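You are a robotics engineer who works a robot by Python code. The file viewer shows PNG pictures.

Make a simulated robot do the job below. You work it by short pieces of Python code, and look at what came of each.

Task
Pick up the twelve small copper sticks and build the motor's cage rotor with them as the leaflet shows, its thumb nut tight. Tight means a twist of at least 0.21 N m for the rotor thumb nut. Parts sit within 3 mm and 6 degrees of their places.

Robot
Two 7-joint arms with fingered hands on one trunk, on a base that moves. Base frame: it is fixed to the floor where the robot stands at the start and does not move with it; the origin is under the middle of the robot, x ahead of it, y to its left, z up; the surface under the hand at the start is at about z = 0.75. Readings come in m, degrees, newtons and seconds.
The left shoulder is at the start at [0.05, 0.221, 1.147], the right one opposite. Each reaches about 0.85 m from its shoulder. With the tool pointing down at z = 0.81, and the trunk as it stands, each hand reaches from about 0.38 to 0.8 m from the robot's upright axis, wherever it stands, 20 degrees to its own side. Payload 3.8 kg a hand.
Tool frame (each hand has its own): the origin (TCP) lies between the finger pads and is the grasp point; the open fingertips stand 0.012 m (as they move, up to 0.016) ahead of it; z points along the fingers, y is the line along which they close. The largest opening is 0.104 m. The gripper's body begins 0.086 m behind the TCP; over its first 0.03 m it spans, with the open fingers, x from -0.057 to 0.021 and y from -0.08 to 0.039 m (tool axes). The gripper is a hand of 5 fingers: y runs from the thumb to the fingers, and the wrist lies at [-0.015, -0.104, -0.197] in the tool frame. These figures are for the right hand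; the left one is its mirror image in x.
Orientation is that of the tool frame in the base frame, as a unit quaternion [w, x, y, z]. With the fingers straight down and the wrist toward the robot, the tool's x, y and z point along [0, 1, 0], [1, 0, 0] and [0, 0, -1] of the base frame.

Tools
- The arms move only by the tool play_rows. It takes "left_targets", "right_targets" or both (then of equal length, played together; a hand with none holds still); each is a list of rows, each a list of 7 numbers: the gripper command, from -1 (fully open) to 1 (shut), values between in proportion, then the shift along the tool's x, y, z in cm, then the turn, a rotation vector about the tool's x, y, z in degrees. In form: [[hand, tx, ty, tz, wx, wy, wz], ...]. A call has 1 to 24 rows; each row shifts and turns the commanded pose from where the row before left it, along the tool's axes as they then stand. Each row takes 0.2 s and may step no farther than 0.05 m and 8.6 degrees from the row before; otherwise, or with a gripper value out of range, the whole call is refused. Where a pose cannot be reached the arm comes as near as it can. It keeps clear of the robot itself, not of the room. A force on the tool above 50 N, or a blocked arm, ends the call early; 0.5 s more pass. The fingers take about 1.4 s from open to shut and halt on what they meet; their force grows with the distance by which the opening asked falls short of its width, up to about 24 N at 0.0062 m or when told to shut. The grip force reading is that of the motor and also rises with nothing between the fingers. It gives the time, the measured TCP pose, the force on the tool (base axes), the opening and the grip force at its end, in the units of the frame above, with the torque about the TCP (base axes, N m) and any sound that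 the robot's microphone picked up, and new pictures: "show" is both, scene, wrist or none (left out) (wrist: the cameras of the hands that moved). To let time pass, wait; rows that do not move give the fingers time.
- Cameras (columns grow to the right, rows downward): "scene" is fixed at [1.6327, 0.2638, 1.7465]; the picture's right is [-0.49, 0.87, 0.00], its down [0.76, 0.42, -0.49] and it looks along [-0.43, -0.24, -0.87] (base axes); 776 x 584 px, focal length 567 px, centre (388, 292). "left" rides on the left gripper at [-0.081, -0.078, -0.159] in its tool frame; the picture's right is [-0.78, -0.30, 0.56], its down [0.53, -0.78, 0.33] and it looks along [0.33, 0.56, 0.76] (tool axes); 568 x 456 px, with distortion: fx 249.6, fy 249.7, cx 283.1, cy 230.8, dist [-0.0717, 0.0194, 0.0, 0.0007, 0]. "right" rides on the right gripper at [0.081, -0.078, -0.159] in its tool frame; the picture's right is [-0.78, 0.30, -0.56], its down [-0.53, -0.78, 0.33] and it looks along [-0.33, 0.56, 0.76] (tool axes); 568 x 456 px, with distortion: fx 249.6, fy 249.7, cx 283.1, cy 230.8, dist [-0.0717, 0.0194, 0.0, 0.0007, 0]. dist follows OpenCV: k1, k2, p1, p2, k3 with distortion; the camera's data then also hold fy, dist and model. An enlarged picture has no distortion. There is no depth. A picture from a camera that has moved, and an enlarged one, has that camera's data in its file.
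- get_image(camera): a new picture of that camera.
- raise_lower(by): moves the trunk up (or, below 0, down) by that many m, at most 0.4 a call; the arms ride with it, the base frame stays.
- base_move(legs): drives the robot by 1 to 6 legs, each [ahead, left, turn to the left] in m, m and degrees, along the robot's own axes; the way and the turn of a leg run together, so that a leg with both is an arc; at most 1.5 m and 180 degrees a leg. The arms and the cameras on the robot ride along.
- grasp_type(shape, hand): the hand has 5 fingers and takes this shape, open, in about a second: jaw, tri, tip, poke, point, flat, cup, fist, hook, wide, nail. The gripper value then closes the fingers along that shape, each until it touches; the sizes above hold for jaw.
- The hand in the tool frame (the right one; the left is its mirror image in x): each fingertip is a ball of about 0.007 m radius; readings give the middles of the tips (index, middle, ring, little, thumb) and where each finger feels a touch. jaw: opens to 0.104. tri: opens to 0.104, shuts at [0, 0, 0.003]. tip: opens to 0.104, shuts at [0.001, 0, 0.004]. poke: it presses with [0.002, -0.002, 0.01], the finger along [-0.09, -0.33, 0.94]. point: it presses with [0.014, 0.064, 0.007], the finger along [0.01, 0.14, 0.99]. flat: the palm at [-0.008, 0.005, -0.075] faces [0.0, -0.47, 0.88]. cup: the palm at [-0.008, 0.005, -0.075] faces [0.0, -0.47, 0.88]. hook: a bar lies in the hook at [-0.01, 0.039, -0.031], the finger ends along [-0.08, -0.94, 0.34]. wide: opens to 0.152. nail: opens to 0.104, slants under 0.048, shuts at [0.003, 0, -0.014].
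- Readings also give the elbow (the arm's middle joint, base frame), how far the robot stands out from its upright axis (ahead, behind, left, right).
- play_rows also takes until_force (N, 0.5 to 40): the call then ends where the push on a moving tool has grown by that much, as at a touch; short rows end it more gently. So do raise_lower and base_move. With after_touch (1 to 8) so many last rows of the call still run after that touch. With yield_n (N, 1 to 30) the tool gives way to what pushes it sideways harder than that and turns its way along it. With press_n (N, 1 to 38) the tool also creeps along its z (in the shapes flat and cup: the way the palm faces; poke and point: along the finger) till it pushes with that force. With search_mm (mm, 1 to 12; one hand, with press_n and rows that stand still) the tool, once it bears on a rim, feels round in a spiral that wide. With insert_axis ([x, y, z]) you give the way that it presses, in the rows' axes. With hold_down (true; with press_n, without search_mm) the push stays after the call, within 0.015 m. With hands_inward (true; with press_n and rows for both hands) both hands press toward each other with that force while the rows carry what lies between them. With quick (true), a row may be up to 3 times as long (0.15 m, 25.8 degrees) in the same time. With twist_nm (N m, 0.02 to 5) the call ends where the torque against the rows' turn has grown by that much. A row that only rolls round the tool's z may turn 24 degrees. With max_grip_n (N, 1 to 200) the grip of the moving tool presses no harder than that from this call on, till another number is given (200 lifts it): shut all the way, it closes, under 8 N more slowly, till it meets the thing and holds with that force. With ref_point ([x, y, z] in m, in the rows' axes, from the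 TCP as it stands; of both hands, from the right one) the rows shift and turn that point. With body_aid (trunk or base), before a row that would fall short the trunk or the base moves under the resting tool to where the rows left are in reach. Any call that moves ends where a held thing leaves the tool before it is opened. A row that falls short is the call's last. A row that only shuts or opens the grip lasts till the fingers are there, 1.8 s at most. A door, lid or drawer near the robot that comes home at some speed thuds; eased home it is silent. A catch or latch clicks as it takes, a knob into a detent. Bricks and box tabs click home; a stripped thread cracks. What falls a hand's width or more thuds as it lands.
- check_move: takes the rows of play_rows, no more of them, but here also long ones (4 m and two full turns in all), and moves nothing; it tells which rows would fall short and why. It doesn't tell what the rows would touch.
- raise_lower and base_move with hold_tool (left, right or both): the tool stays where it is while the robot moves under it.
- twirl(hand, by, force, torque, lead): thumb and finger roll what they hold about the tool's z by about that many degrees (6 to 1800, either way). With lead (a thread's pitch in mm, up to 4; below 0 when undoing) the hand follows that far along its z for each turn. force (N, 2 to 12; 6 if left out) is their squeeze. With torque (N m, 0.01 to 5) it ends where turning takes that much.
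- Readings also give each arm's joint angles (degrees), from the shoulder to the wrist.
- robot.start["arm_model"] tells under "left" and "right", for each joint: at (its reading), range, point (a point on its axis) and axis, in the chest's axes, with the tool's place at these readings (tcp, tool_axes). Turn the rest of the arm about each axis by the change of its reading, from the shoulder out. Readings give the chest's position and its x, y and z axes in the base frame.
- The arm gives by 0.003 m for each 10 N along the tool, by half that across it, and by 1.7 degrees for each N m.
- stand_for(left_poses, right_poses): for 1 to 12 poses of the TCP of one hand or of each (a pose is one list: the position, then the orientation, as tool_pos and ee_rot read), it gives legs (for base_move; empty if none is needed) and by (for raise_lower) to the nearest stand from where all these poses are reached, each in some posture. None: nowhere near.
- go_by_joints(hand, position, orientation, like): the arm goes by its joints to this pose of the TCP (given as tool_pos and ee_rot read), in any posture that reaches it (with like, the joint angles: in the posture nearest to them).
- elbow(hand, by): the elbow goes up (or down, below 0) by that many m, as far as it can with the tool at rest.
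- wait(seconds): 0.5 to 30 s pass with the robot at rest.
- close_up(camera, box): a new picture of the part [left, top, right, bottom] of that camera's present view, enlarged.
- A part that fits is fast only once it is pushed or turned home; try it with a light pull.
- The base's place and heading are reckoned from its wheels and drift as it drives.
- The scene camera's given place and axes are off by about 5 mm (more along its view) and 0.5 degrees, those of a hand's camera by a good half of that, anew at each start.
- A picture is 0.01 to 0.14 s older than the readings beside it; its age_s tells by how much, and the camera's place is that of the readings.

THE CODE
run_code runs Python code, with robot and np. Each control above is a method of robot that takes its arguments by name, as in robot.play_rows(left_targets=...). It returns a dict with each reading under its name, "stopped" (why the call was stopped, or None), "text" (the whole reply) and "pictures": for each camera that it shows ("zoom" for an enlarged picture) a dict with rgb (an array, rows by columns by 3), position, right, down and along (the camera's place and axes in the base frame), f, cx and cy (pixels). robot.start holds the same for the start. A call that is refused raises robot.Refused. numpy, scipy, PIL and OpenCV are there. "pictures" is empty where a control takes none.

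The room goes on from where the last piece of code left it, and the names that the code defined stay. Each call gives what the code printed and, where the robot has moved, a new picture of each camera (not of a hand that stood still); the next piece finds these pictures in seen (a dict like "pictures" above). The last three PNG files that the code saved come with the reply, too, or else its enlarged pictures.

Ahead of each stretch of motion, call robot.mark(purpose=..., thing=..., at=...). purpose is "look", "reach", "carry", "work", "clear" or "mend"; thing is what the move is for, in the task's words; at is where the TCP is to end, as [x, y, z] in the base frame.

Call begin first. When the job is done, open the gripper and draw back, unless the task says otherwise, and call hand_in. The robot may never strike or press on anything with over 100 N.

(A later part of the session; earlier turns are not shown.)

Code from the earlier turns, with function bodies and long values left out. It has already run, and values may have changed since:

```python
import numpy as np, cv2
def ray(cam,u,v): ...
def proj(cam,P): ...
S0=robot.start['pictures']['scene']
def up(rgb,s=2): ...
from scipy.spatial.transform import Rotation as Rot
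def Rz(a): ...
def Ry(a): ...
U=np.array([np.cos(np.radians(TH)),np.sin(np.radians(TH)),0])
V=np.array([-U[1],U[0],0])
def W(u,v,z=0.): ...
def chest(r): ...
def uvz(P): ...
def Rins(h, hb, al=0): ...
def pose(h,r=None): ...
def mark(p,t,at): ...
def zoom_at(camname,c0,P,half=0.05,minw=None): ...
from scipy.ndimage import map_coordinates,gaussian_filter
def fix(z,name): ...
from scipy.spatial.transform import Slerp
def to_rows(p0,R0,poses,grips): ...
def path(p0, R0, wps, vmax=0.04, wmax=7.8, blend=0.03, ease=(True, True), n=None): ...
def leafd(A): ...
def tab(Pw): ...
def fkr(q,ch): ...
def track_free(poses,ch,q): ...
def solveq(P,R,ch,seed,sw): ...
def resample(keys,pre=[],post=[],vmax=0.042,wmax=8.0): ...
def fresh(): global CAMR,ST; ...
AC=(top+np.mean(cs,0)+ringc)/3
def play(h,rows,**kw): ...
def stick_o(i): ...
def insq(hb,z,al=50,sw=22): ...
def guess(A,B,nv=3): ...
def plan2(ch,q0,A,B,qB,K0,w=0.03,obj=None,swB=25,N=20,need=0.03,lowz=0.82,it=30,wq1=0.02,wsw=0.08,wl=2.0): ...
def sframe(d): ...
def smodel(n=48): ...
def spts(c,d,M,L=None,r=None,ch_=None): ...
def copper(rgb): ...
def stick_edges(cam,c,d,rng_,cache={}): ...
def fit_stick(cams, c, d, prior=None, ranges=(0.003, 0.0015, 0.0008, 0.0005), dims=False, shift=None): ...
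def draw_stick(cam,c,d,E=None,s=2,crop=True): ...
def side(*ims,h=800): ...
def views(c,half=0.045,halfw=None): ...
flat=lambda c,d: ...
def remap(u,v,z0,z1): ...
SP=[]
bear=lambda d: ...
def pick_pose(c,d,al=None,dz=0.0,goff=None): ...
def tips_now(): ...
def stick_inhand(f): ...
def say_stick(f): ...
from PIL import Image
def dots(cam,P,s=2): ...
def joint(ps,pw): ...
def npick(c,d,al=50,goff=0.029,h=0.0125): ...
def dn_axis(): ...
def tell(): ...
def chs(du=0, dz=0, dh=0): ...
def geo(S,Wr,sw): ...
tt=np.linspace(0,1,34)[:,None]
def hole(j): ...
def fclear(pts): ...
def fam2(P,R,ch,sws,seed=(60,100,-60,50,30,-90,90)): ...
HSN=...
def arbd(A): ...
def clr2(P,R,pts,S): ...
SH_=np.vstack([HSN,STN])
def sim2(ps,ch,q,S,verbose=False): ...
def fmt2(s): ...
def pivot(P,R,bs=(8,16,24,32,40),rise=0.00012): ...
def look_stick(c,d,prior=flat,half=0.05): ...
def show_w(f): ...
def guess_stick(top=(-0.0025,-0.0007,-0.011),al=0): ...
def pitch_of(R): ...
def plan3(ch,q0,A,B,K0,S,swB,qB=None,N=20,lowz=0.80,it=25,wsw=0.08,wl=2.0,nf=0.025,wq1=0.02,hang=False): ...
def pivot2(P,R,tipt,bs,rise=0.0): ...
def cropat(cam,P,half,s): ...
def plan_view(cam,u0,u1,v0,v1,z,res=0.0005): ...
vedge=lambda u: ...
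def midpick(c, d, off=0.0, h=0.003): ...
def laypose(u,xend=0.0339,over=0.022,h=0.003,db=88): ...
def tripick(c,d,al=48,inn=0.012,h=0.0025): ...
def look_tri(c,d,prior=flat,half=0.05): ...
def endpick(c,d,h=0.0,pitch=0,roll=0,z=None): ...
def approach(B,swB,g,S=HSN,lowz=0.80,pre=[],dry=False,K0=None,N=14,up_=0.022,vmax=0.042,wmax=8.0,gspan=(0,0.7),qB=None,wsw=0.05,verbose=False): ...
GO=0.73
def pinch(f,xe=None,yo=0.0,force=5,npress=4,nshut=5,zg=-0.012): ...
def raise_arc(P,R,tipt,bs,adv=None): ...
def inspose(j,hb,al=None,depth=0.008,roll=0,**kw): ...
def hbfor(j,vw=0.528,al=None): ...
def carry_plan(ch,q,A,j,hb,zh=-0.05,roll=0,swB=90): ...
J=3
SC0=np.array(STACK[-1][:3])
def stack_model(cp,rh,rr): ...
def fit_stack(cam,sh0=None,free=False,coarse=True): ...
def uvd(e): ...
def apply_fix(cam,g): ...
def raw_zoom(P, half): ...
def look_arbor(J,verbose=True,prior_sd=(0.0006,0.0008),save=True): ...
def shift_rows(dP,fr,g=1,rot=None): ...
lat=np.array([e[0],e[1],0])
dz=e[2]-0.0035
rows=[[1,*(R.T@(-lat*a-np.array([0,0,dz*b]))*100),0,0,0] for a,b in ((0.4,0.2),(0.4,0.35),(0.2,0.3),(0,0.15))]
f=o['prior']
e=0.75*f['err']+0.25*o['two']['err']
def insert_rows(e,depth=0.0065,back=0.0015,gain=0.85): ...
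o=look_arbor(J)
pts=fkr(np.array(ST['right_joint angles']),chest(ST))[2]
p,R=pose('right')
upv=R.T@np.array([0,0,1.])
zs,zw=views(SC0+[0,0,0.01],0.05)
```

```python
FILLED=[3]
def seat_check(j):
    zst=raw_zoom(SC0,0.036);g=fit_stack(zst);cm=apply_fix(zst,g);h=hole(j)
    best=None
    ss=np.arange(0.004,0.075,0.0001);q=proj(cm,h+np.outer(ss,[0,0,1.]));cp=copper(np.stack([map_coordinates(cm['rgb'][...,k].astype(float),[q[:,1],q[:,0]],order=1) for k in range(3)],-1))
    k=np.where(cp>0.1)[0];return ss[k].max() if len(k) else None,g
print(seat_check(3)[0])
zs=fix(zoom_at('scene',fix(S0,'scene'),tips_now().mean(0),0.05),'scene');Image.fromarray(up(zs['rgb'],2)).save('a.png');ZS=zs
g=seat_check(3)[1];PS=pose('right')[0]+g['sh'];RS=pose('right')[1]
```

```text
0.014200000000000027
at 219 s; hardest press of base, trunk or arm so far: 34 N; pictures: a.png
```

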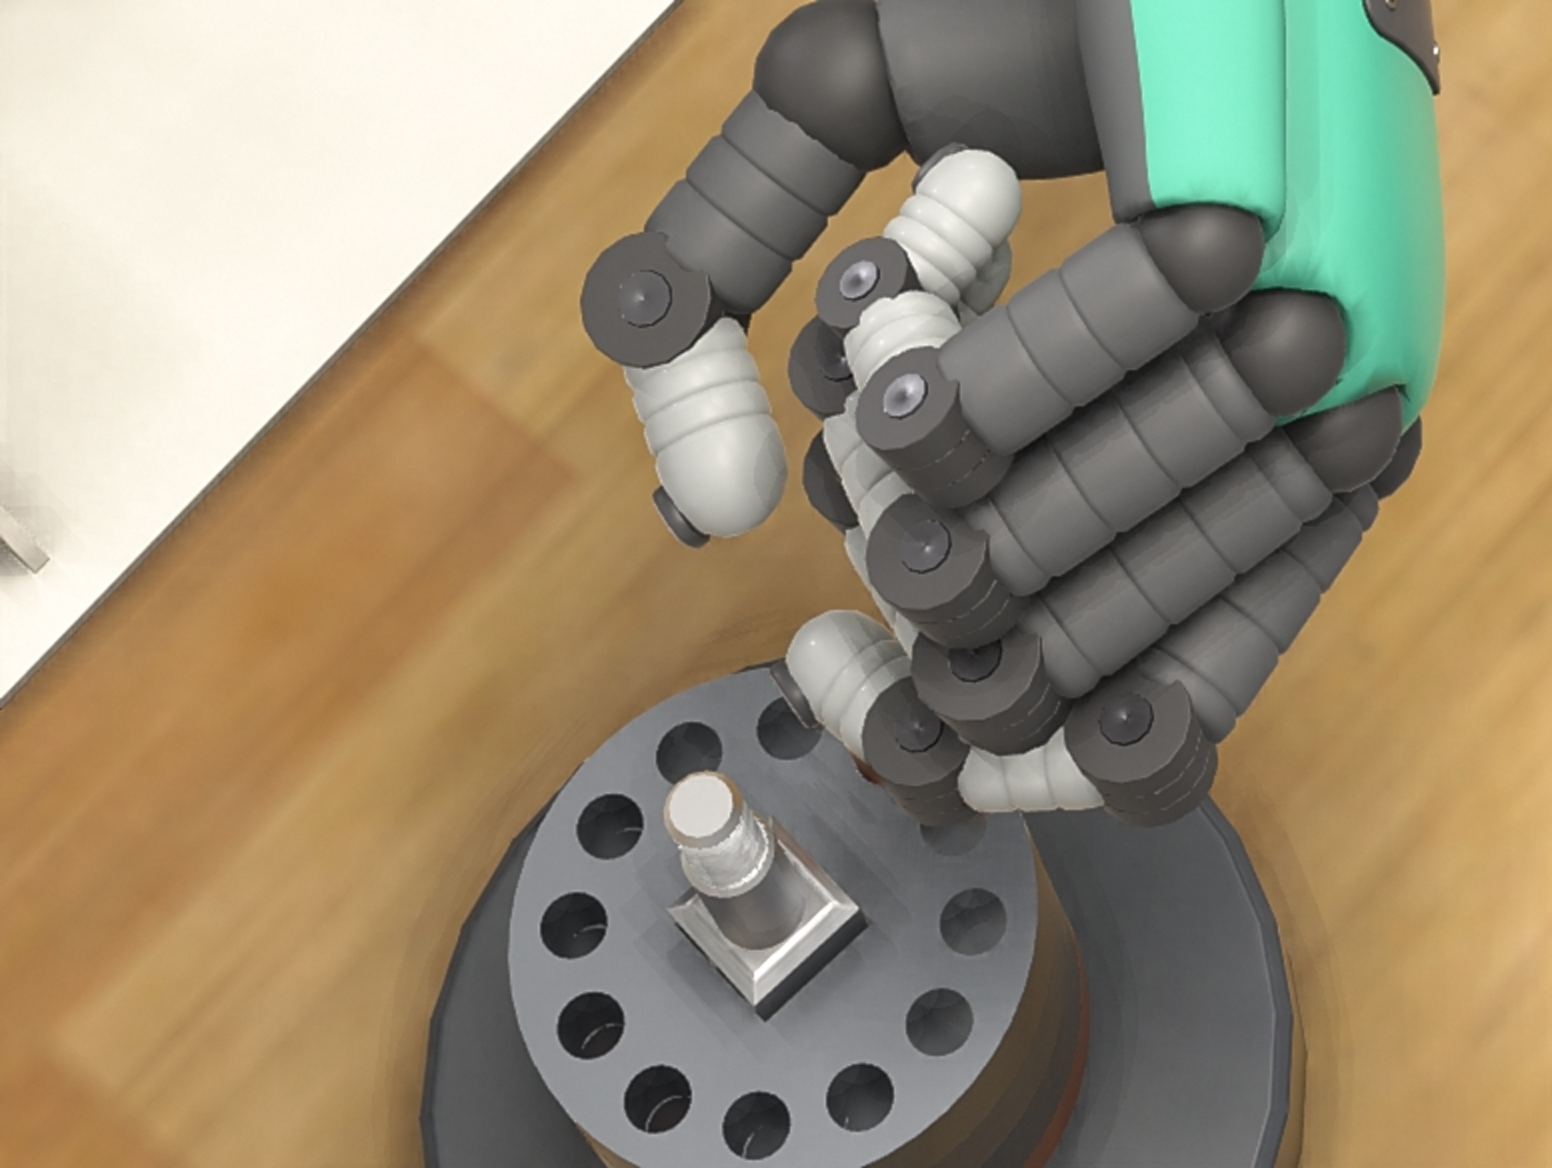

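```python
def bp(px,x):
    a,da=ray(ZS,px[0]/2,px[1]/2);s=(x-RS[:,0]@(a-PS))/(RS[:,0]@da);return (RS.T@(a+s*da-PS)*1000).round(1)
for n,px,x in [('th tip',(722,472),0.003),('th IP',(645,298),-0.005),('th MCP',(826,70),0.001),('ix tip',(838,662),0.003),('ix DIP',(918,728),-0.003),('ix PIP',(1126,718),-0.002),('mid PIP',(975,655),-0.016),('mid DIP',(850,475),-0.009)]: print(n,bp(px,x))
CAPS=[((3.0,-10,-15.3),(2,-33,-22),8.2),((2,-33,-22),(0,-43,-55),9),((3.8,5.8,-13.5),(4.5,23,-16),7.4),((4.5,23,-16),(6,38,-35),8),((-9,0,-32),(-9,27,-31),7.5),((-9,27,-31),(-9,25,-75),8),((6,38,-35),(8,25,-78),8.5),((0,-40,-60),(0,-15,-85),17)]
FP=np.array([[*(np.array(a)+t*(np.array(b)-np.array(a))),r] for a,b,r in CAPS for t in np.linspace(0,1,12)])/1000
def shaftd(P,R):
    A=P+FP[:,:3]@R.T;r=np.hypot(A[:,0]-AC[0],A[:,1]-AC[1])
    d=np.minimum(np.hypot(np.maximum(r-0.0047,0),np.maximum(A[:,2]-0.905,0)),np.hypot(np.maximum(r-0.006,0),np.maximum(A[:,2]-0.885,0)))
    return (d-FP[:,3]).min()
ch=chest(ST)
def fore_at(P,R):
    Wr=P-np.array([0.0026,-0.0013,0.0025])*0+R@np.array([-0.015,-0.104,-0.197])-[0,0,0.0025];S=fkr(np.array(ST['right_joint angles']),ch)[2][1];E=geo(S,Wr,100)
    return -1 if E is None else leafd(tab(E+tt*(Wr-E))).min(),np.linalg.norm(Wr-S)
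TIP=np.array([0.065,-0.0038,-0.0057]);DT=np.array([np.cos(np.radians(5)),-0.038,np.sin(np.radians(5))]);DT/=np.linalg.norm(DT)
for j in range(12):
    s='j%2d '%j
    for hb in np.arange(-8,9,4)+round(hbfor(j)):
        dp=[d for d in np.arange(-0.004,0.0071,0.0005) if shaftd(*inspose(j,hb,depth=d))>0.0005];dp=max(dp) if dp else -0.004
        fc,dd=fore_at(*inspose(j,hb,depth=dp));s+='| hb%4d d%4.1f f%3.0f r%3.0f '%(hb,dp*1000,fc*1000,dd*1000)
    print(s)
```

```text
th tip [  3.  -15.5 -16.3]
th IP [ -5.  -37.  -21.3]
th MCP [  1.  -49.5 -54.6]
ix tip [  3.   13.5 -15.3]
ix DIP [ -3.   28.6 -19.7]
ix PIP [ -2.   43.3 -40.5]
mid PIP [-16.   30.2 -31.8]
mid DIP [ -9.   -0.3 -30.5]
j 0 | hb -16 d 7.0 f-1000 r625 | hb -12 d 4.5 f 28 r613 | hb  -8 d 3.0 f 34 r602 | hb  -4 d 2.0 f 36 r592 | hb   0 d 1.5 f 34 r583 
j 1 | hb -17 d 7.0 f-1000 r620 | hb -13 d 7.0 f 31 r609 | hb  -9 d 7.0 f 34 r598 | hb  -5 d 7.0 f 33 r588 | hb  -1 d 7.0 f 31 r579 
j 2 | hb -20 d 7.0 f 24 r618 | hb -16 d 7.0 f 33 r606 | hb -12 d 7.0 f 35 r595 | hb  -8 d 7.0 f 35 r584 | hb  -4 d 7.0 f 32 r574 
j 3 | hb -24 d 7.0 f 25 r617 | hb -20 d 7.0 f 34 r605 | hb -16 d 7.0 f 36 r593 | hb -12 d 7.0 f 35 r582 | hb  -8 d 7.0 f 33 r572 
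j 4 | hb -28 d 1.0 f 30 r617 | hb -24 d 2.5 f 37 r605 | hb -20 d 5.0 f 38 r594 | hb -16 d 7.0 f 35 r583 | hb -12 d 7.0 f 33 r572 
j 5 | hb -30 d-1.5 f 31 r617 | hb -26 d-1.5 f 40 r604 | hb -22 d-1.5 f 42 r592 | hb -18 d-1.5 f 40 r581 | hb -14 d-1.5 f 37 r569 
j 6 | hb -31 d 7.0 f-1000 r624 | hb -27 d 7.0 f 28 r612 | hb -23 d 4.0 f 35 r599 | hb -19 d 1.5 f 37 r586 | hb -15 d 0.5 f 35 r575 
j 7 | hb -30 d 7.0 f-1000 r629 | hb -26 d 7.0 f 21 r617 | hb -22 d 7.0 f 30 r605 | hb -18 d 7.0 f 31 r594 | hb -14 d 7.0 f 30 r583 
j 8 | hb -26 d 7.0 f-1000 r629 | hb -22 d 7.0 f 20 r617 | hb -18 d 7.0 f 28 r606 | hb -14 d 7.0 f 29 r595 | hb -10 d 7.0 f 28 r585 
j 9 | hb -22 d 7.0 f-1000 r629 | hb -18 d 7.0 f 18 r618 | hb -14 d 7.0 f 27 r607 | hb -10 d 7.0 f 28 r597 | hb  -6 d 7.0 f 27 r588 
j10 | hb -18 d 4.5 f-1000 r627 | hb -14 d 6.5 f 21 r617 | hb -10 d 7.0 f 27 r606 | hb  -6 d 7.0 f 28 r597 | hb  -2 d 7.0 f 27 r588 
j11 | hb -16 d 1.0 f-1000 r625 | hb -12 d 1.0 f 29 r614 | hb  -8 d 1.0 f 34 r603 | hb  -4 d 1.5 f 34 r594 | hb   0 d 1.5 f 32 r586
at 219 s; hardest press of base, trunk or arm so far: 34 N; pictures: none, as the robot has not moved
```

```python
def timed(A,dense,vmax=0.043,wmax=8.0,acc=0.010,wacc=3.5,sm=0.012):
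    Ps=np.array([A[0]]+[x[0] for x in dense]);Rs=Rot.from_matrix([A[1]]+[x[1] for x in dense])
    L=np.maximum(np.linalg.norm(np.diff(Ps,axis=0),axis=1)/vmax,np.degrees((Rs[:-1].inv()*Rs[1:]).magnitude())/wmax)+1e-5;S=np.concatenate([[0],np.cumsum(L)]);sl=Slerp(S,Rs)
    n=max(int(S[-1]*12),24);ss=np.linspace(0,S[-1],n+1);PP=[];RR=[]
    for s in ss:
        b=min(sm/vmax,s,S[-1]-s);w=np.clip(s+b*np.linspace(-1,1,7),0,S[-1]);PP.append(np.stack([np.interp(w,S,Ps[:,k]) for k in range(3)],1).mean(0));RR.append(sl(w).mean().as_quat())
    PP=np.array(PP);RR=Rot.from_quat(RR);D=np.diff(PP,axis=0);ds=np.linalg.norm(D,axis=1)+1e-7;da=np.degrees((RR[:-1].inv()*RR[1:]).magnitude())+1e-5
    T=D/ds[:,None];turn=np.concatenate([[0],np.linalg.norm(np.diff(T,axis=0),axis=1)]);turn=np.convolve(turn,np.ones(5)/5,'same')
    dt=np.maximum(np.maximum(ds/vmax,da/wmax),np.sqrt(turn*ds/(acc*1.6)))
    for it in range(2):
        for d_,a_ in ((ds,acc),(da,wacc)):
            for order in (range(n),range(n-1,-1,-1)):
                v=0
                for i in order: v=min(d_[i]/dt[i],np.sqrt(v*v+2*a_*d_[i]*(0.5 if v==0 else 1)));dt[i]=d_[i]/v
    t=np.concatenate([[0],np.cumsum(dt)]);N=int(np.ceil(t[-1]-0.05));tk=np.minimum(np.arange(1,N+1)/N*t[-1],t[-1]);s2=Slerp(t,RR)
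    return [(np.array([np.interp(x,t,PP[:,k]) for k in range(3)]),s2(x).as_matrix()) for x in tk]
def run(ps,grips,S,need=(0.004,0.015,0.012),dry=False,verbose=False,head=[],**kw):
    A=pose('right');s=sim2(ps,chest(ST),np.array(ST['right_joint angles']),S,verbose);print(fmt2(s),len(ps))
    ok=s['err']<0.002 and s['marg'].min()>2.5 and s['fore']>need[0] and s['leaf']>need[1] and s['cup']>need[2]
    if dry or not ok: print('NOT RUN');return None
    rows=to_rows(*A,ps,grips if np.ndim(grips) else [grips]*len(ps))
    t=robot.check_move(right_targets=rows[:24])['text']
    if not t.startswith('every row'): print('CHECK:',t);return None
    return play('right',head+rows,**kw)
def back_to(B,swB=50,pre=[],qB=25,head=[],g=None,lowz=0.805,**kw):
    ch=chest(ST);q0=np.array(ST['right_joint angles']);A=pose('right');A1=pre[-1] if pre else A
    qA=track_free(path(*A,pre,0.02,5,0.005)[0],ch,q0)[-1][0] if pre else q0
    B1=(B[0]+[0,0,0.022],B[1]);K0=[(np.array([P[0],P[1],max(P[2],0.86)]),R) for P,R in guess(A1,B1)]
    k,cost=plan3(ch,qA,A1,B1,K0,HSN,swB,lowz=lowz,qB=qB,wsw=0.05)
    ps=timed(A,resample(k,pre=pre,post=[B]),acc=0.014,wacc=4)
    return run(ps,GO if g is None else g,HSN,head=head,**kw)
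GO=0.70;I_=0;c,d=SP[I_];B=endpick(c,-d,h=0.011)
p,R=pose('right');back_to(B,pre=[(p+[0,0,0.008]-U*0.01,R)],dry=True,verbose=True)
Pp,Rp=endpick(c,-d);qq,_=solveq(Pp,Rp,chest(ST),[23,100,-70,92,46,-43,119],47)
s=sim2(raise_arc(Pp,Rp,np.array([0.065,-0.001,-0.012]),range(6,67,6),adv=U*0.04),chest(ST),qq,SH_,True)
```

```text
[1.223 0.574 0.942] [  17   99 -106   54   76  -58   54] sw  95 fore 0.039 leaf 0.081 cup 0.194 arb 0.034 low 0.872
   [1.201 0.571 0.936] [  18  102 -102   59   74  -60   55] sw  89 fore 0.043 leaf 0.074 cup 0.181 arb 0.045 low 0.877
   [1.168 0.565 0.922] [ 20 106 -98  65  72 -61  58] sw  83 fore 0.044 leaf 0.064 cup 0.165 arb 0.065 low 0.881
   [1.129 0.558 0.906] [ 22 108 -94  71  71 -61  61] sw  77 fore 0.043 leaf 0.051 cup 0.151 arb 0.086 low 0.887
   [1.09  0.552 0.891] [ 24 110 -91  76  70 -61  64] sw  72 fore 0.039 leaf 0.039 cup 0.141 arb 0.119 low 0.885
   [1.05  0.545 0.877] [ 26 112 -88  80  69 -60  67] sw  67 fore 0.036 leaf 0.032 cup 0.126 arb 0.156 low 0.873
   [1.011 0.535 0.864] [ 27 113 -86  85  68 -59  71] sw  63 fore 0.038 leaf 0.030 cup 0.121 arb 0.184 low 0.861
   [0.973 0.521 0.85 ] [ 29 114 -85  90  66 -57  75] sw  60 fore 0.042 leaf 0.031 cup 0.127 arb 0.216 low 0.848
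   [0.936 0.505 0.837] [ 31 115 -84  95  64 -53  81] sw  58 fore 0.049 leaf 0.034 cup 0.126 arb 0.242 low 0.836
   [0.897 0.494 0.824] [ 32 115 -84  98  61 -49  86] sw  55 fore 0.057 leaf 0.043 cup 0.115 arb 0.268 low 0.825
   [0.856 0.494 0.813] [ 34 113 -84  98  57 -44  90] sw  53 fore 0.065 leaf 0.056 cup 0.097 arb 0.296 low 0.816
   [0.815 0.504 0.804] [ 36 110 -84  95  55 -40  93] sw  50 fore 0.070 leaf 0.070 cup 0.071 arb 0.326 low 0.808
   [0.777 0.517 0.796] [ 38 107 -84  91  52 -35  95] sw  48 fore 0.073 leaf 0.085 cup 0.040 arb 0.356 low 0.801
   [0.749 0.527 0.791] [ 39 104 -84  87  50 -31  97] sw  46 fore 0.074 leaf 0.097 cup 0.020 arb 0.378 low 0.797
   [0.739 0.531 0.777] [ 39 101 -84  84  48 -29  99] sw  46 fore 0.070 leaf 0.103 cup 0.013 arb 0.386 low 0.783
   [0.739 0.531 0.767] [ 39  99 -85  83  46 -29 100] sw  47 fore 0.068 leaf 0.105 cup 0.013 arb 0.385 low 0.773
q[ 39  99 -85  83  46 -29 100] sw  47 err0.000 marg 32(j2) dq  6 fore0.036 leaf0.030 cup0.013 arb0.034 low0.773 16
NOT RUN
   [0.74  0.531 0.763] [ 40  97 -84  82  48 -36  94] sw  44 fore 0.077 leaf 0.123 cup 0.013 arb 0.389 low 0.763
   [0.74  0.531 0.771] [ 41  96 -82  82  49 -44  89] sw  40 fore 0.089 leaf 0.141 cup 0.013 arb 0.395 low 0.763
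   [0.739 0.531 0.778] [ 42  94 -79  81  49 -52  84] sw  36 fore 0.099 leaf 0.160 cup 0.013 arb 0.402 low 0.763
   [0.738 0.531 0.785] [ 43  91 -77  80  48 -59  80] sw  33 fore 0.105 leaf 0.180 cup 0.013 arb 0.410 low 0.764
   [0.736 0.531 0.792] [ 44  88 -76  78  46 -66  75] sw  29 fore 0.108 leaf 0.200 cup 0.014 arb 0.419 low 0.764
   [0.733 0.53  0.798] [ 45  85 -75  75  43 -73  71] sw  26 fore 0.109 leaf 0.219 cup 0.015 arb 0.429 low 0.765
   [0.73  0.529 0.805] [ 47  81 -74  72  40 -79  67] sw  23 fore 0.111 leaf 0.235 cup 0.017 arb 0.440 low 0.765
   [0.728 0.529 0.811] [ 48  78 -75  69  37 -84  63] sw  21 fore 0.112 leaf 0.247 cup 0.018 arb 0.449 low 0.766
   [0.728 0.528 0.818] [ 50  75 -75  66  34 -89  59] sw  19 fore 0.115 leaf 0.251 cup 0.020 arb 0.454 low 0.768
   [0.73  0.527 0.826] [ 51  72 -76  63  31 -93  56] sw  18 fore 0.118 leaf 0.248 cup 0.021 arb 0.454 low 0.771
   [0.734 0.526 0.835] [ 52  70 -78  60  29 -96  52] sw  18 fore 0.121 leaf 0.243 cup 0.022 arb 0.452 low 0.777
at 219 s; hardest press of base, trunk or arm so far: 34 N; pictures: none, as the robot has not moved
```

```python
mark('reach','copper stick 2',B[0])
back_to(B,pre=[(p+[0,0,0.008]-U*0.01,R)],need=(0.01,0.015,0.010));tell()
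f=look_stick(*SP[I_]);show_w(f);print(uvz(f['c']),bear(f['d']),ST['right_joint angles'])
```

```text
q[ 39  99 -85  83  46 -29 100] sw  47 err0.000 marg 32(j2) dq  6 fore0.036 leaf0.030 cup0.013 arb0.034 low0.773 16
  track [-0.6147  0.2832  0.4223] [-0.4105 -0.2589 -0.0639]
 t 222.8 None F [0.9, -0.2, -0.7] None op 0.0154 gf 0.0 tips [[0.0025, 0.015, -0.0127], [0.0028, -0.0159, -0.0154]] [array([0.7279, 0.5475, 0.7841]), array([0.7332, 0.5171, 0.7869])] touch None
  stick n [0, 111] med 0.021 sh [ 0.  0. -0.] end in tool [-11.1  -3.    2.5] alpha 0.2 skew -0.3
[0.7092 0.5255 0.7689] 10.79175206703029 [38.6, 99.4, -83.9, 82.4, 48.5, -28.9, 98.2]
at 223 s; hardest press of base, trunk or arm so far: 34 N; pictures: scene, right, b.png
```

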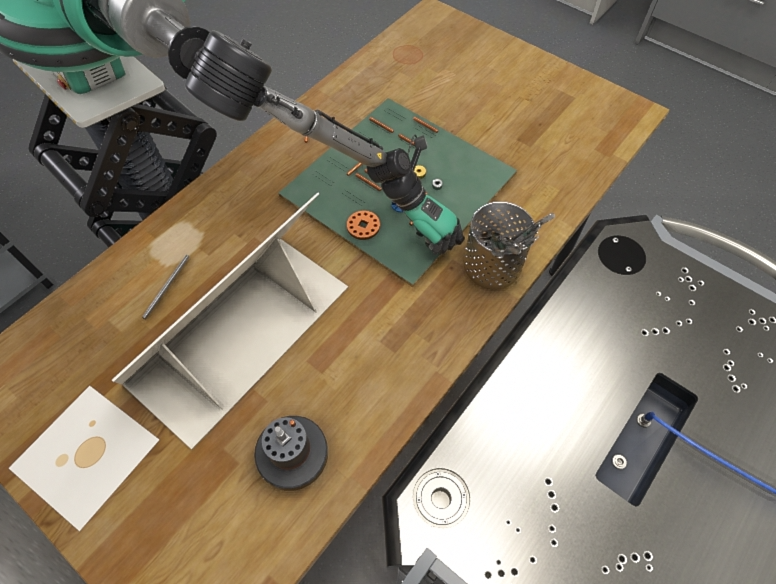

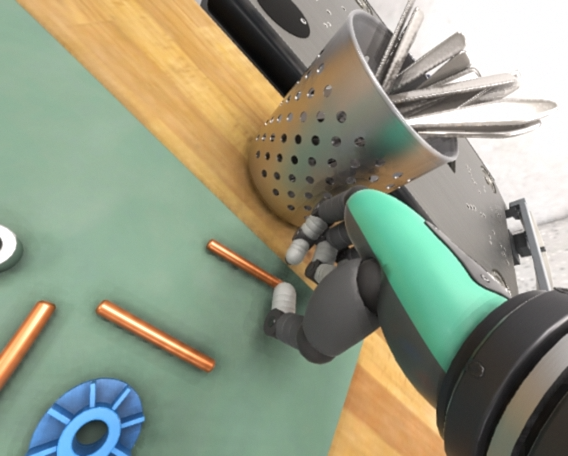

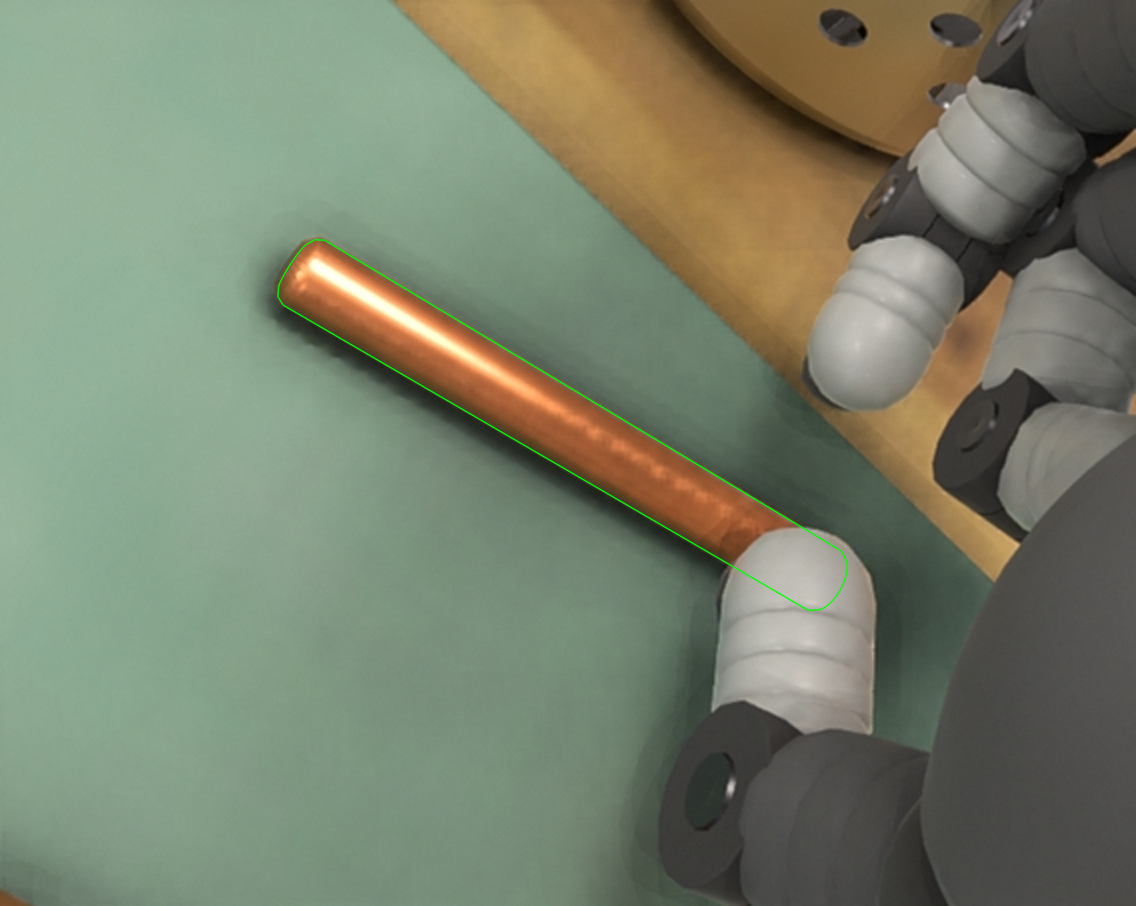

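```python
pinch(f,yo=-0.001)
f=look_stick(f['c'],f['d']);show_w(f)
```

```text
track [0. 0. 0.] [0. 0. 0.]
 t 226.3 None F [-0.2, 0.7, 1.9] [-0.2, 0.17, 1.39] op 0.0039 gf 5.3 tips [[0.0045, 0.0064, -0.0139], [0.0021, -0.0107, -0.0161]] [array([0.733 , 0.5374, 0.7675]), array([0.7385, 0.521 , 0.7697])] touch [[0.0037, 0.0034, -0.0085], None, None, None, [0.0018, -0.0062, -0.0135]]
  stick n [0, 118] med 0.027 sh [ 0.  0. -0.] end in tool [ -6.   -2.4 -12.5] alpha 0.2 skew 0.8
at 226 s; hardest press of base, trunk or arm so far: 34 N; pictures: scene, right, b.png
```

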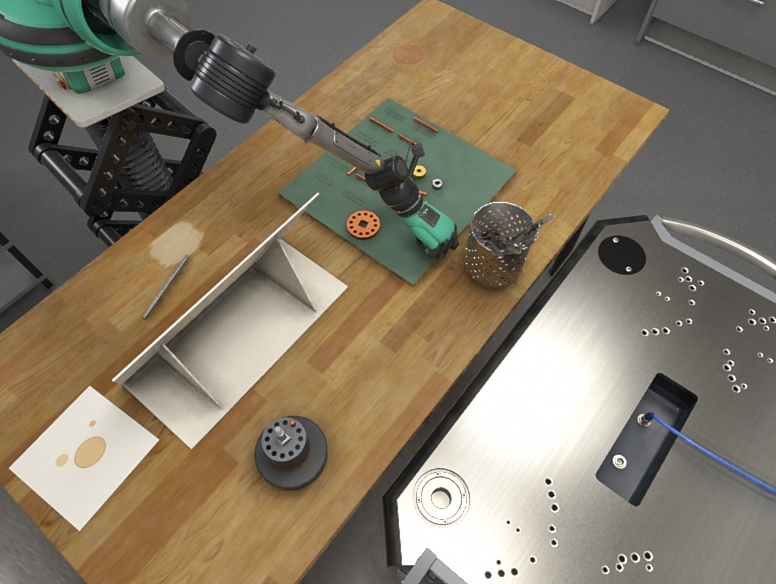

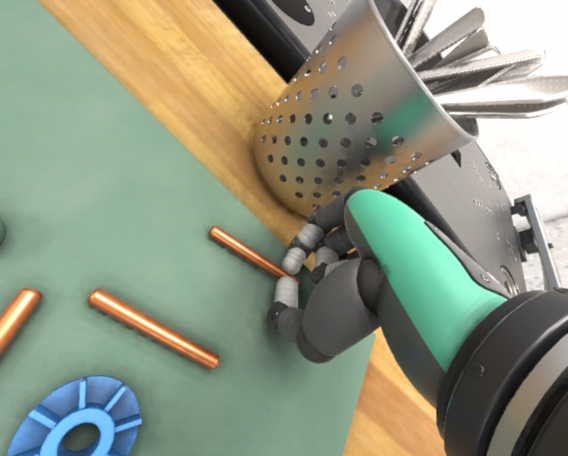

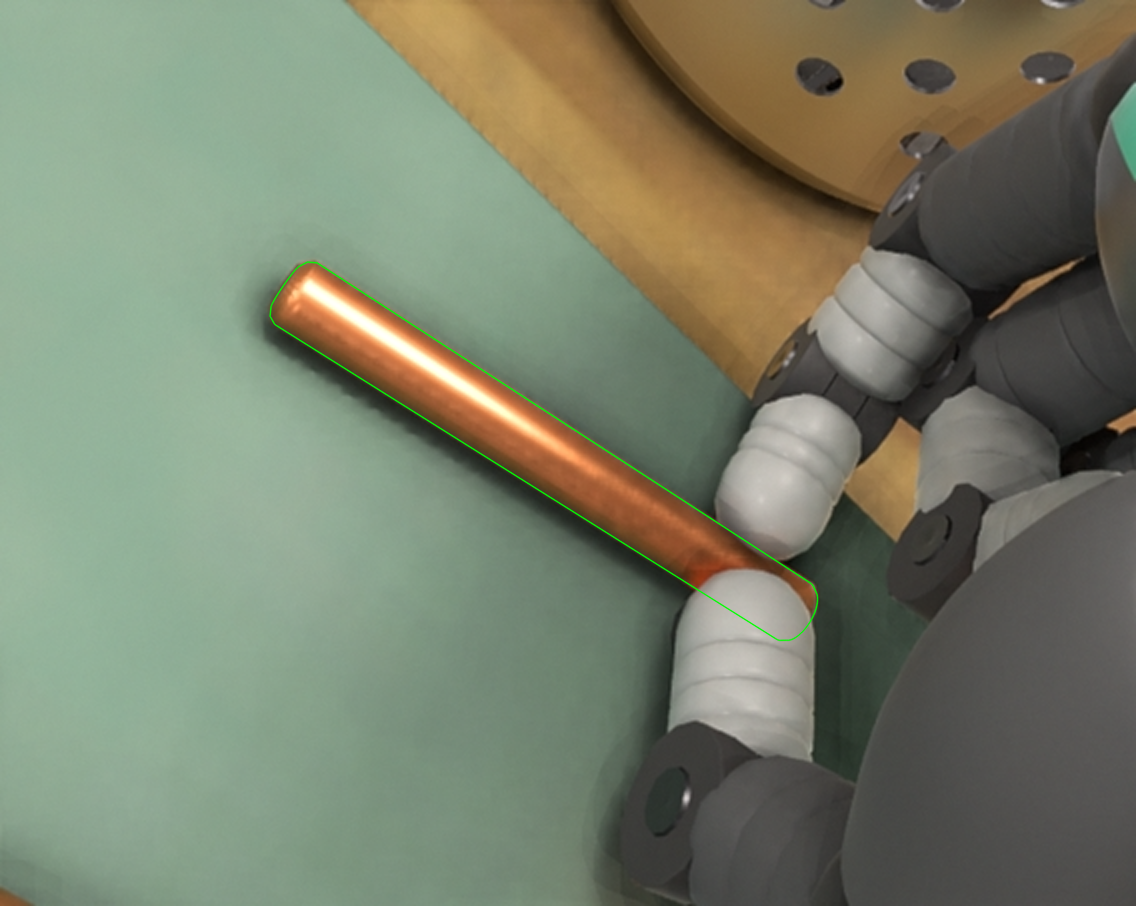

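```python
def lookpose(u=1.165,v=0.578,z=0.915,hb=-3,al=9):
    R=Rins('right',hb,al);return W(u,v,z)-R@np.array([0.065,-0.003,-0.006]),R
def raise_arc2(P,R,tipt,bs,adv,yaw=0):
    tip=P+R@tipt;out=[];sg=-1 if pitch_of(R@Ry(-5))>pitch_of(R) else 1
    for b in bs:
        w=(max(0,b-30)/30)**2;Rn=Rz(yaw*w)@R@Ry(sg*b);T=tip+np.array([0,0,0.0025*min(b/20,1)+0.018*w])+adv*w;out.append((T-Rn@tipt,Rn))
    return out
def carry(f,adv=None,yaw=0,bmax=60,B=None,swB=85,K0=None,N=20,**kw):
    global TIP,DT
    ch=chest(ST);q0=np.array(ST['right_joint angles']);A=pose('right');tipt=f['top']+f['dt']*0.072
    DT=np.array([np.cos(np.radians(5)),-0.035,np.sin(np.radians(5))]);DT/=np.linalg.norm(DT);TIP=np.array([f['top'][0]+0.0004,-0.001,-0.0123])+DT*0.072
    pv=raise_arc2(*A,tipt,np.arange(2,bmax+0.1,2),U*0.025 if adv is None else adv,yaw);qA=track_free(pv,ch,q0)[-1][0];B=B or lookpose()
    if K0 is None: K0=[(np.array([P[0],P[1],max(P[2],0.9)]),R) for P,R in guess(pv[-1],B)]
    k,cost=plan3(ch,qA,pv[-1],B,K0,SH_,swB,qB=22,hang=True,wsw=0.05,lowz=0.80,N=N)
    ps=timed(A,resample(k,pre=pv),vmax=0.042,wmax=7.8,acc=0.009,wacc=3,sm=0.02)
    print([round(pitch_of(R_)) for P_,R_ in ps]);mark('carry','copper stick to the rotor',B[0])
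    return run(ps,1,SH_,**kw)
carry(f,adv=U*0.025-V*0.008,dry=True,verbose=True)
```

```text
[2, 7, 15, 22, 30, 38, 46, 53, 60, 65, 71, 77, 80, 80, 78, 77, 77, 78, 79, 80, 80, 81, 81]
   [0.739 0.532 0.756] [ 38  97 -84  81  47 -30  99] sw  46 fore 0.069 leaf 0.112 cup 0.012 arb 0.386 low 0.760
   [0.739 0.532 0.763] [ 38  97 -82  81  49 -37  93] sw  43 fore 0.079 leaf 0.126 cup 0.012 arb 0.390 low 0.761
   [0.739 0.532 0.773] [ 40  95 -79  81  49 -47  86] sw  39 fore 0.094 leaf 0.149 cup 0.012 arb 0.398 low 0.762
   [0.738 0.532 0.782] [ 41  92 -76  80  48 -57  80] sw  34 fore 0.105 leaf 0.175 cup 0.012 arb 0.408 low 0.763
   [0.736 0.531 0.791] [ 42  88 -74  77  46 -66  75] sw  29 fore 0.108 leaf 0.200 cup 0.013 arb 0.419 low 0.764
   [0.734 0.53  0.801] [ 44  84 -73  74  42 -75  70] sw  25 fore 0.110 leaf 0.222 cup 0.015 arb 0.431 low 0.765
   [0.735 0.528 0.812] [ 46  81 -73  72  39 -82  65] sw  22 fore 0.112 leaf 0.237 cup 0.019 arb 0.441 low 0.769
   [0.738 0.524 0.826] [ 48  78 -73  70  35 -89  60] sw  20 fore 0.113 leaf 0.239 cup 0.023 arb 0.446 low 0.776
   [0.746 0.519 0.837] [ 48  77 -74  70  32 -94  57] sw  19 fore 0.114 leaf 0.229 cup 0.027 arb 0.440 low 0.783
   [0.766 0.514 0.846] [ 47  78 -75  72  32 -98  56] sw  21 fore 0.113 leaf 0.208 cup 0.035 arb 0.423 low 0.788
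   [0.796 0.507 0.857] [  46   80  -77   75   31 -102   56] sw  25 fore 0.110 leaf 0.181 cup 0.049 arb 0.396 low 0.795
   [0.834 0.503 0.87 ] [  43   84  -79   79   32 -105   56] sw  30 fore 0.106 leaf 0.150 cup 0.066 arb 0.362 low 0.805
   [0.874 0.506 0.882] [  41   88  -81   82   33 -105   56] sw  35 fore 0.101 leaf 0.127 cup 0.082 arb 0.324 low 0.808
   [0.913 0.517 0.892] [  39   93  -82   83   37 -101   58] sw  41 fore 0.091 leaf 0.114 cup 0.086 arb 0.287 low 0.819
   [0.95  0.533 0.903] [ 38  98 -84  82  40 -96  58] sw  46 fore 0.073 leaf 0.100 cup 0.096 arb 0.252 low 0.835
   [0.988 0.547 0.915] [ 37 102 -86  81  43 -90  58] sw  50 fore 0.055 leaf 0.079 cup 0.111 arb 0.219 low 0.850
   [1.026 0.559 0.928] [ 36 105 -89  80  45 -85  58] sw  55 fore 0.038 leaf 0.060 cup 0.114 arb 0.187 low 0.863
   [1.065 0.567 0.942] [ 35 108 -92  79  47 -80  58] sw  60 fore 0.027 leaf 0.039 cup 0.123 arb 0.159 low 0.875
   [1.103 0.573 0.954] [ 34 110 -96  78  48 -76  58] sw  66 fore 0.026 leaf 0.030 cup 0.142 arb 0.122 low 0.885
   [1.136 0.576 0.964] [  33  112 -100   77   48  -71   59] sw  70 fore 0.033 leaf 0.032 cup 0.163 arb 0.093 low 0.892
   [1.159 0.578 0.972] [  33  113 -103   76   47  -68   60] sw  74 fore 0.037 leaf 0.033 cup 0.180 arb 0.075 low 0.897
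   [1.174 0.58  0.976] [  32  114 -105   76   47  -66   60] sw  76 fore 0.040 leaf 0.035 cup 0.192 arb 0.066 low 0.901
   [1.181 0.58  0.978] [  32  114 -106   76   47  -65   61] sw  77 fore 0.041 leaf 0.035 cup 0.198 arb 0.062 low 0.902
q[  32  114 -106   76   47  -65   61] sw  77 err0.000 marg 10(j6) dq 10 fore0.026 leaf0.030 cup0.012 arb0.062 low0.760 23
NOT RUN
at 226 s; hardest press of base, trunk or arm so far: 34 N; pictures: none, as the robot has not moved
```

```python
carry(f,adv=U*0.025-V*0.008,need=(0.01,0.015,0.008));tell()
J=9
if not ST['stopped']: o=look_arbor(J,prior_sd=(0.003,0.003));print(ST['right_joint angles'])
```

```text
[2, 7, 15, 22, 30, 38, 46, 53, 60, 65, 71, 77, 80, 80, 78, 77, 77, 78, 79, 80, 80, 81, 81]
q[  32  114 -106   76   47  -65   61] sw  77 err0.000 marg 10(j6) dq 10 fore0.026 leaf0.030 cup0.012 arb0.062 low0.760 23
  track [1.1819 0.1646 1.4196] [ 0.0257  0.1472 -0.0876]
 t 231.3 None F [0.4, 1.4, 0.0] None op 0.0025 gf 5.0 tips [[0.0045, 0.0064, -0.0139], [0.0037, -0.0117, -0.0148]] [array([1.1683, 0.5875, 0.9774]), array([1.1666, 0.5695, 0.9784])] touch [[0.0024, 0.0015, -0.0099], None, None, None, [0.0036, -0.005, -0.0113]]
  mono  [123] med 0.025 tip in tool [64.4 -4.7  3.9] top [ -4.7  -4.6 -16.4] a 16.4 sk -0.1 tip-hole [-88.2   -5.25  66.62]
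  two   [118, 22] med 0.029 tip in tool [65.3 -6.8 -0.7] top [ -5.5  -2.9 -12.9] a 9.7 sk -3.1 tip-hole [-92.97  -7.09  66.4 ]
  prior [118, 23] med 0.046 tip in tool [65.5 -7.7 -2.8] top [ -5.7  -2.9 -12.7] a 7.9 sk -3.9 tip-hole [-95.15  -7.87  66.57]
  stack [2.37 0.55 2.09] [185, 79, 16] med 0.027 F [0.4, 1.4, 0.0] op 0.0025
[32.6, 113.9, -105.6, 75.9, 47.1, -64.8, 60.8]
at 231 s; hardest press of base, trunk or arm so far: 34 N; pictures: scene, right, b.png
```

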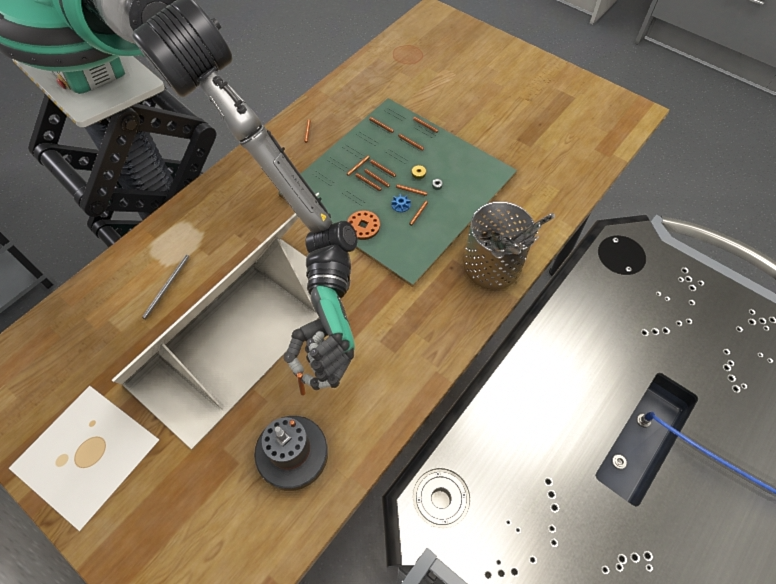

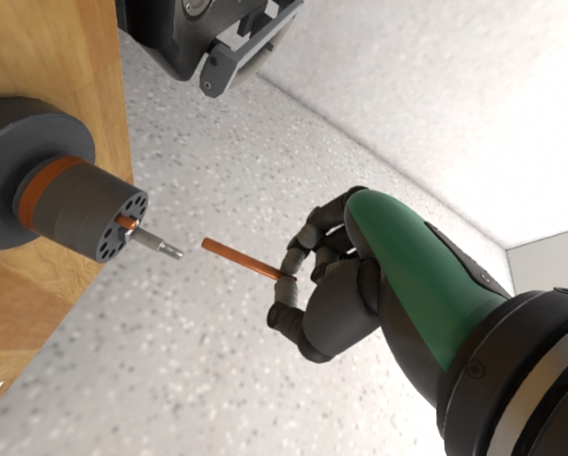

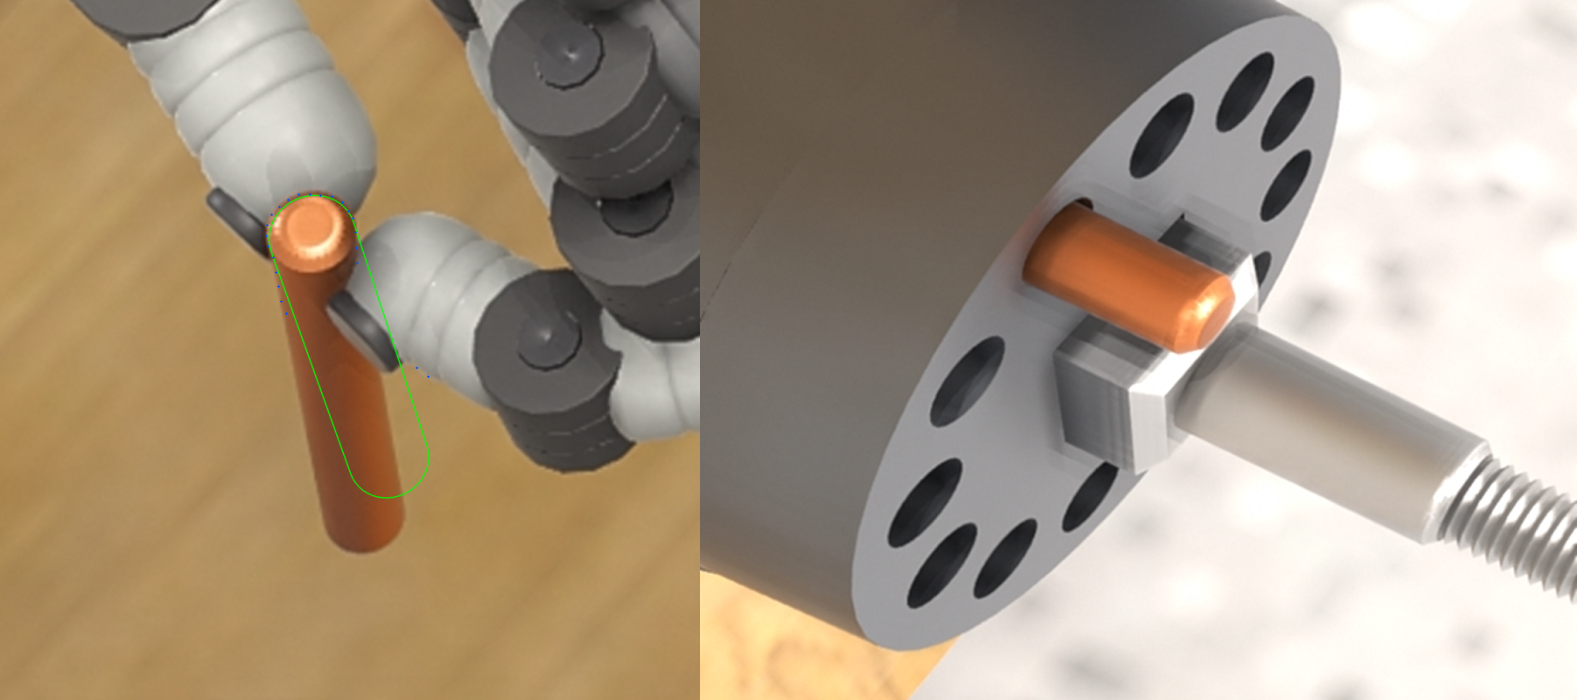

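```python
def scene_search(zs,cp,top,tip):
    C=gaussian_filter(copper(zs['rgb']),0.8);rt=(top-cp)/np.linalg.norm(top-cp);rp=(tip-cp)/np.linalg.norm(tip-cp);best=(-9,)
    pxm=zs['f']/np.linalg.norm(top-zs['position']);smp=lambda q:map_coordinates(C,[q[:,1],q[:,0]],order=1,mode='nearest')
    an=np.linspace(0,2*np.pi,24,endpoint=False);ring=np.stack([np.cos(an),np.sin(an)],1)
    b1=max(((smp(proj(zs,top+rt*a)+ring*0.0028*pxm).mean()-smp(proj(zs,top+rt*a)+ring*0.0052*pxm).mean()),a) for a in np.arange(-0.007,0.0071,0.0004));top=top+rt*b1[1]
    for b in np.arange(-0.012,0.0121,0.0004):
        q=proj(zs,np.array([top,tip+rp*b]));e=q[1]-q[0];e/=np.linalg.norm(e);n=np.array([e[1],-e[0]]);m=q[0]+np.linspace(0.45,1,12)[:,None]*(q[1]-q[0])
        s=sum(smp(m+n*sg*0.003*pxm).mean()-smp(m+n*sg*0.005*pxm).mean() for sg in (1,-1))+smp(q[1:]+e*0.002*pxm)[0]*0.5-smp(q[1:]+e*0.005*pxm)[0]*0.5
        if s>best[0]: best=(s,b)
    return top,tip+rp*best[1],best[0]
def look_inhand(J):
    global TIP,DT
    p,R=pose('right');zst=raw_zoom(SC0,0.036);g=fit_stack(zst);P2=p+g['sh']
    c0=P2+R@(TIP-DT*0.036);d0=R@DT;zw=apply_fix(raw_zoom(c0-g['sh'],0.04),g);zs=fix(zoom_at('scene',fix(S0,'scene'),c0,0.03),'scene')
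    f=fit_stick([zw],c0,d0,ranges=(0.005,0.003,0.0015,0.0008));top,tip,sc=scene_search(zs,zw['position'],f['c']-f['d']*0.036,f['c']+f['d']*0.036)
    f=fit_stick([zw,zs],(top+tip)/2,tip-top,ranges=(0.001,0.0006,0.0005));cc,dd=R.T@(f['c']-P2),R.T@f['d']
    TIP=cc+dd*0.036;DT=dd;f['g']=g
    print('  inhand',f['n'],'med %.3f sc %.2f'%(f['med'],sc),'tip',(TIP*1000).round(1),'top',((cc-dd*0.036)*1000).round(1),'a %.1f sk %.1f'%(np.degrees(np.arctan2(dd[2],dd[0])),np.degrees(np.arcsin(dd[1]))),'stack',uvd(g['sh']).round(1),g['n'],'%.3f'%g['med'],'op',ST['right_opening'])
    q=proj(zs,f['c'])[0];im=draw_stick(zs,f['c'],f['d'],f['E'][1],s=3);x0,y0=int(q[0]*3-300),int(q[1]*3-300);im=im[max(y0,0):y0+600,max(x0,0):x0+600]
    Image.fromarray(side(im,draw_stick(zw,f['c'],f['d'],None,s=2),h=500)).save('b.png');return f
fi=look_inhand(J)
```

```text
inhand [123, 65] med 0.032 sc 0.38 tip [64.7 -5.2  3.1] top [ -5.5  -2.9 -12.9] a 12.8 sk -1.8 stack [2.4 0.5 2.1] [184, 79, 16] 0.025 op 0.0025
at 231 s; hardest press of base, trunk or arm so far: 34 N; pictures: b.png
```

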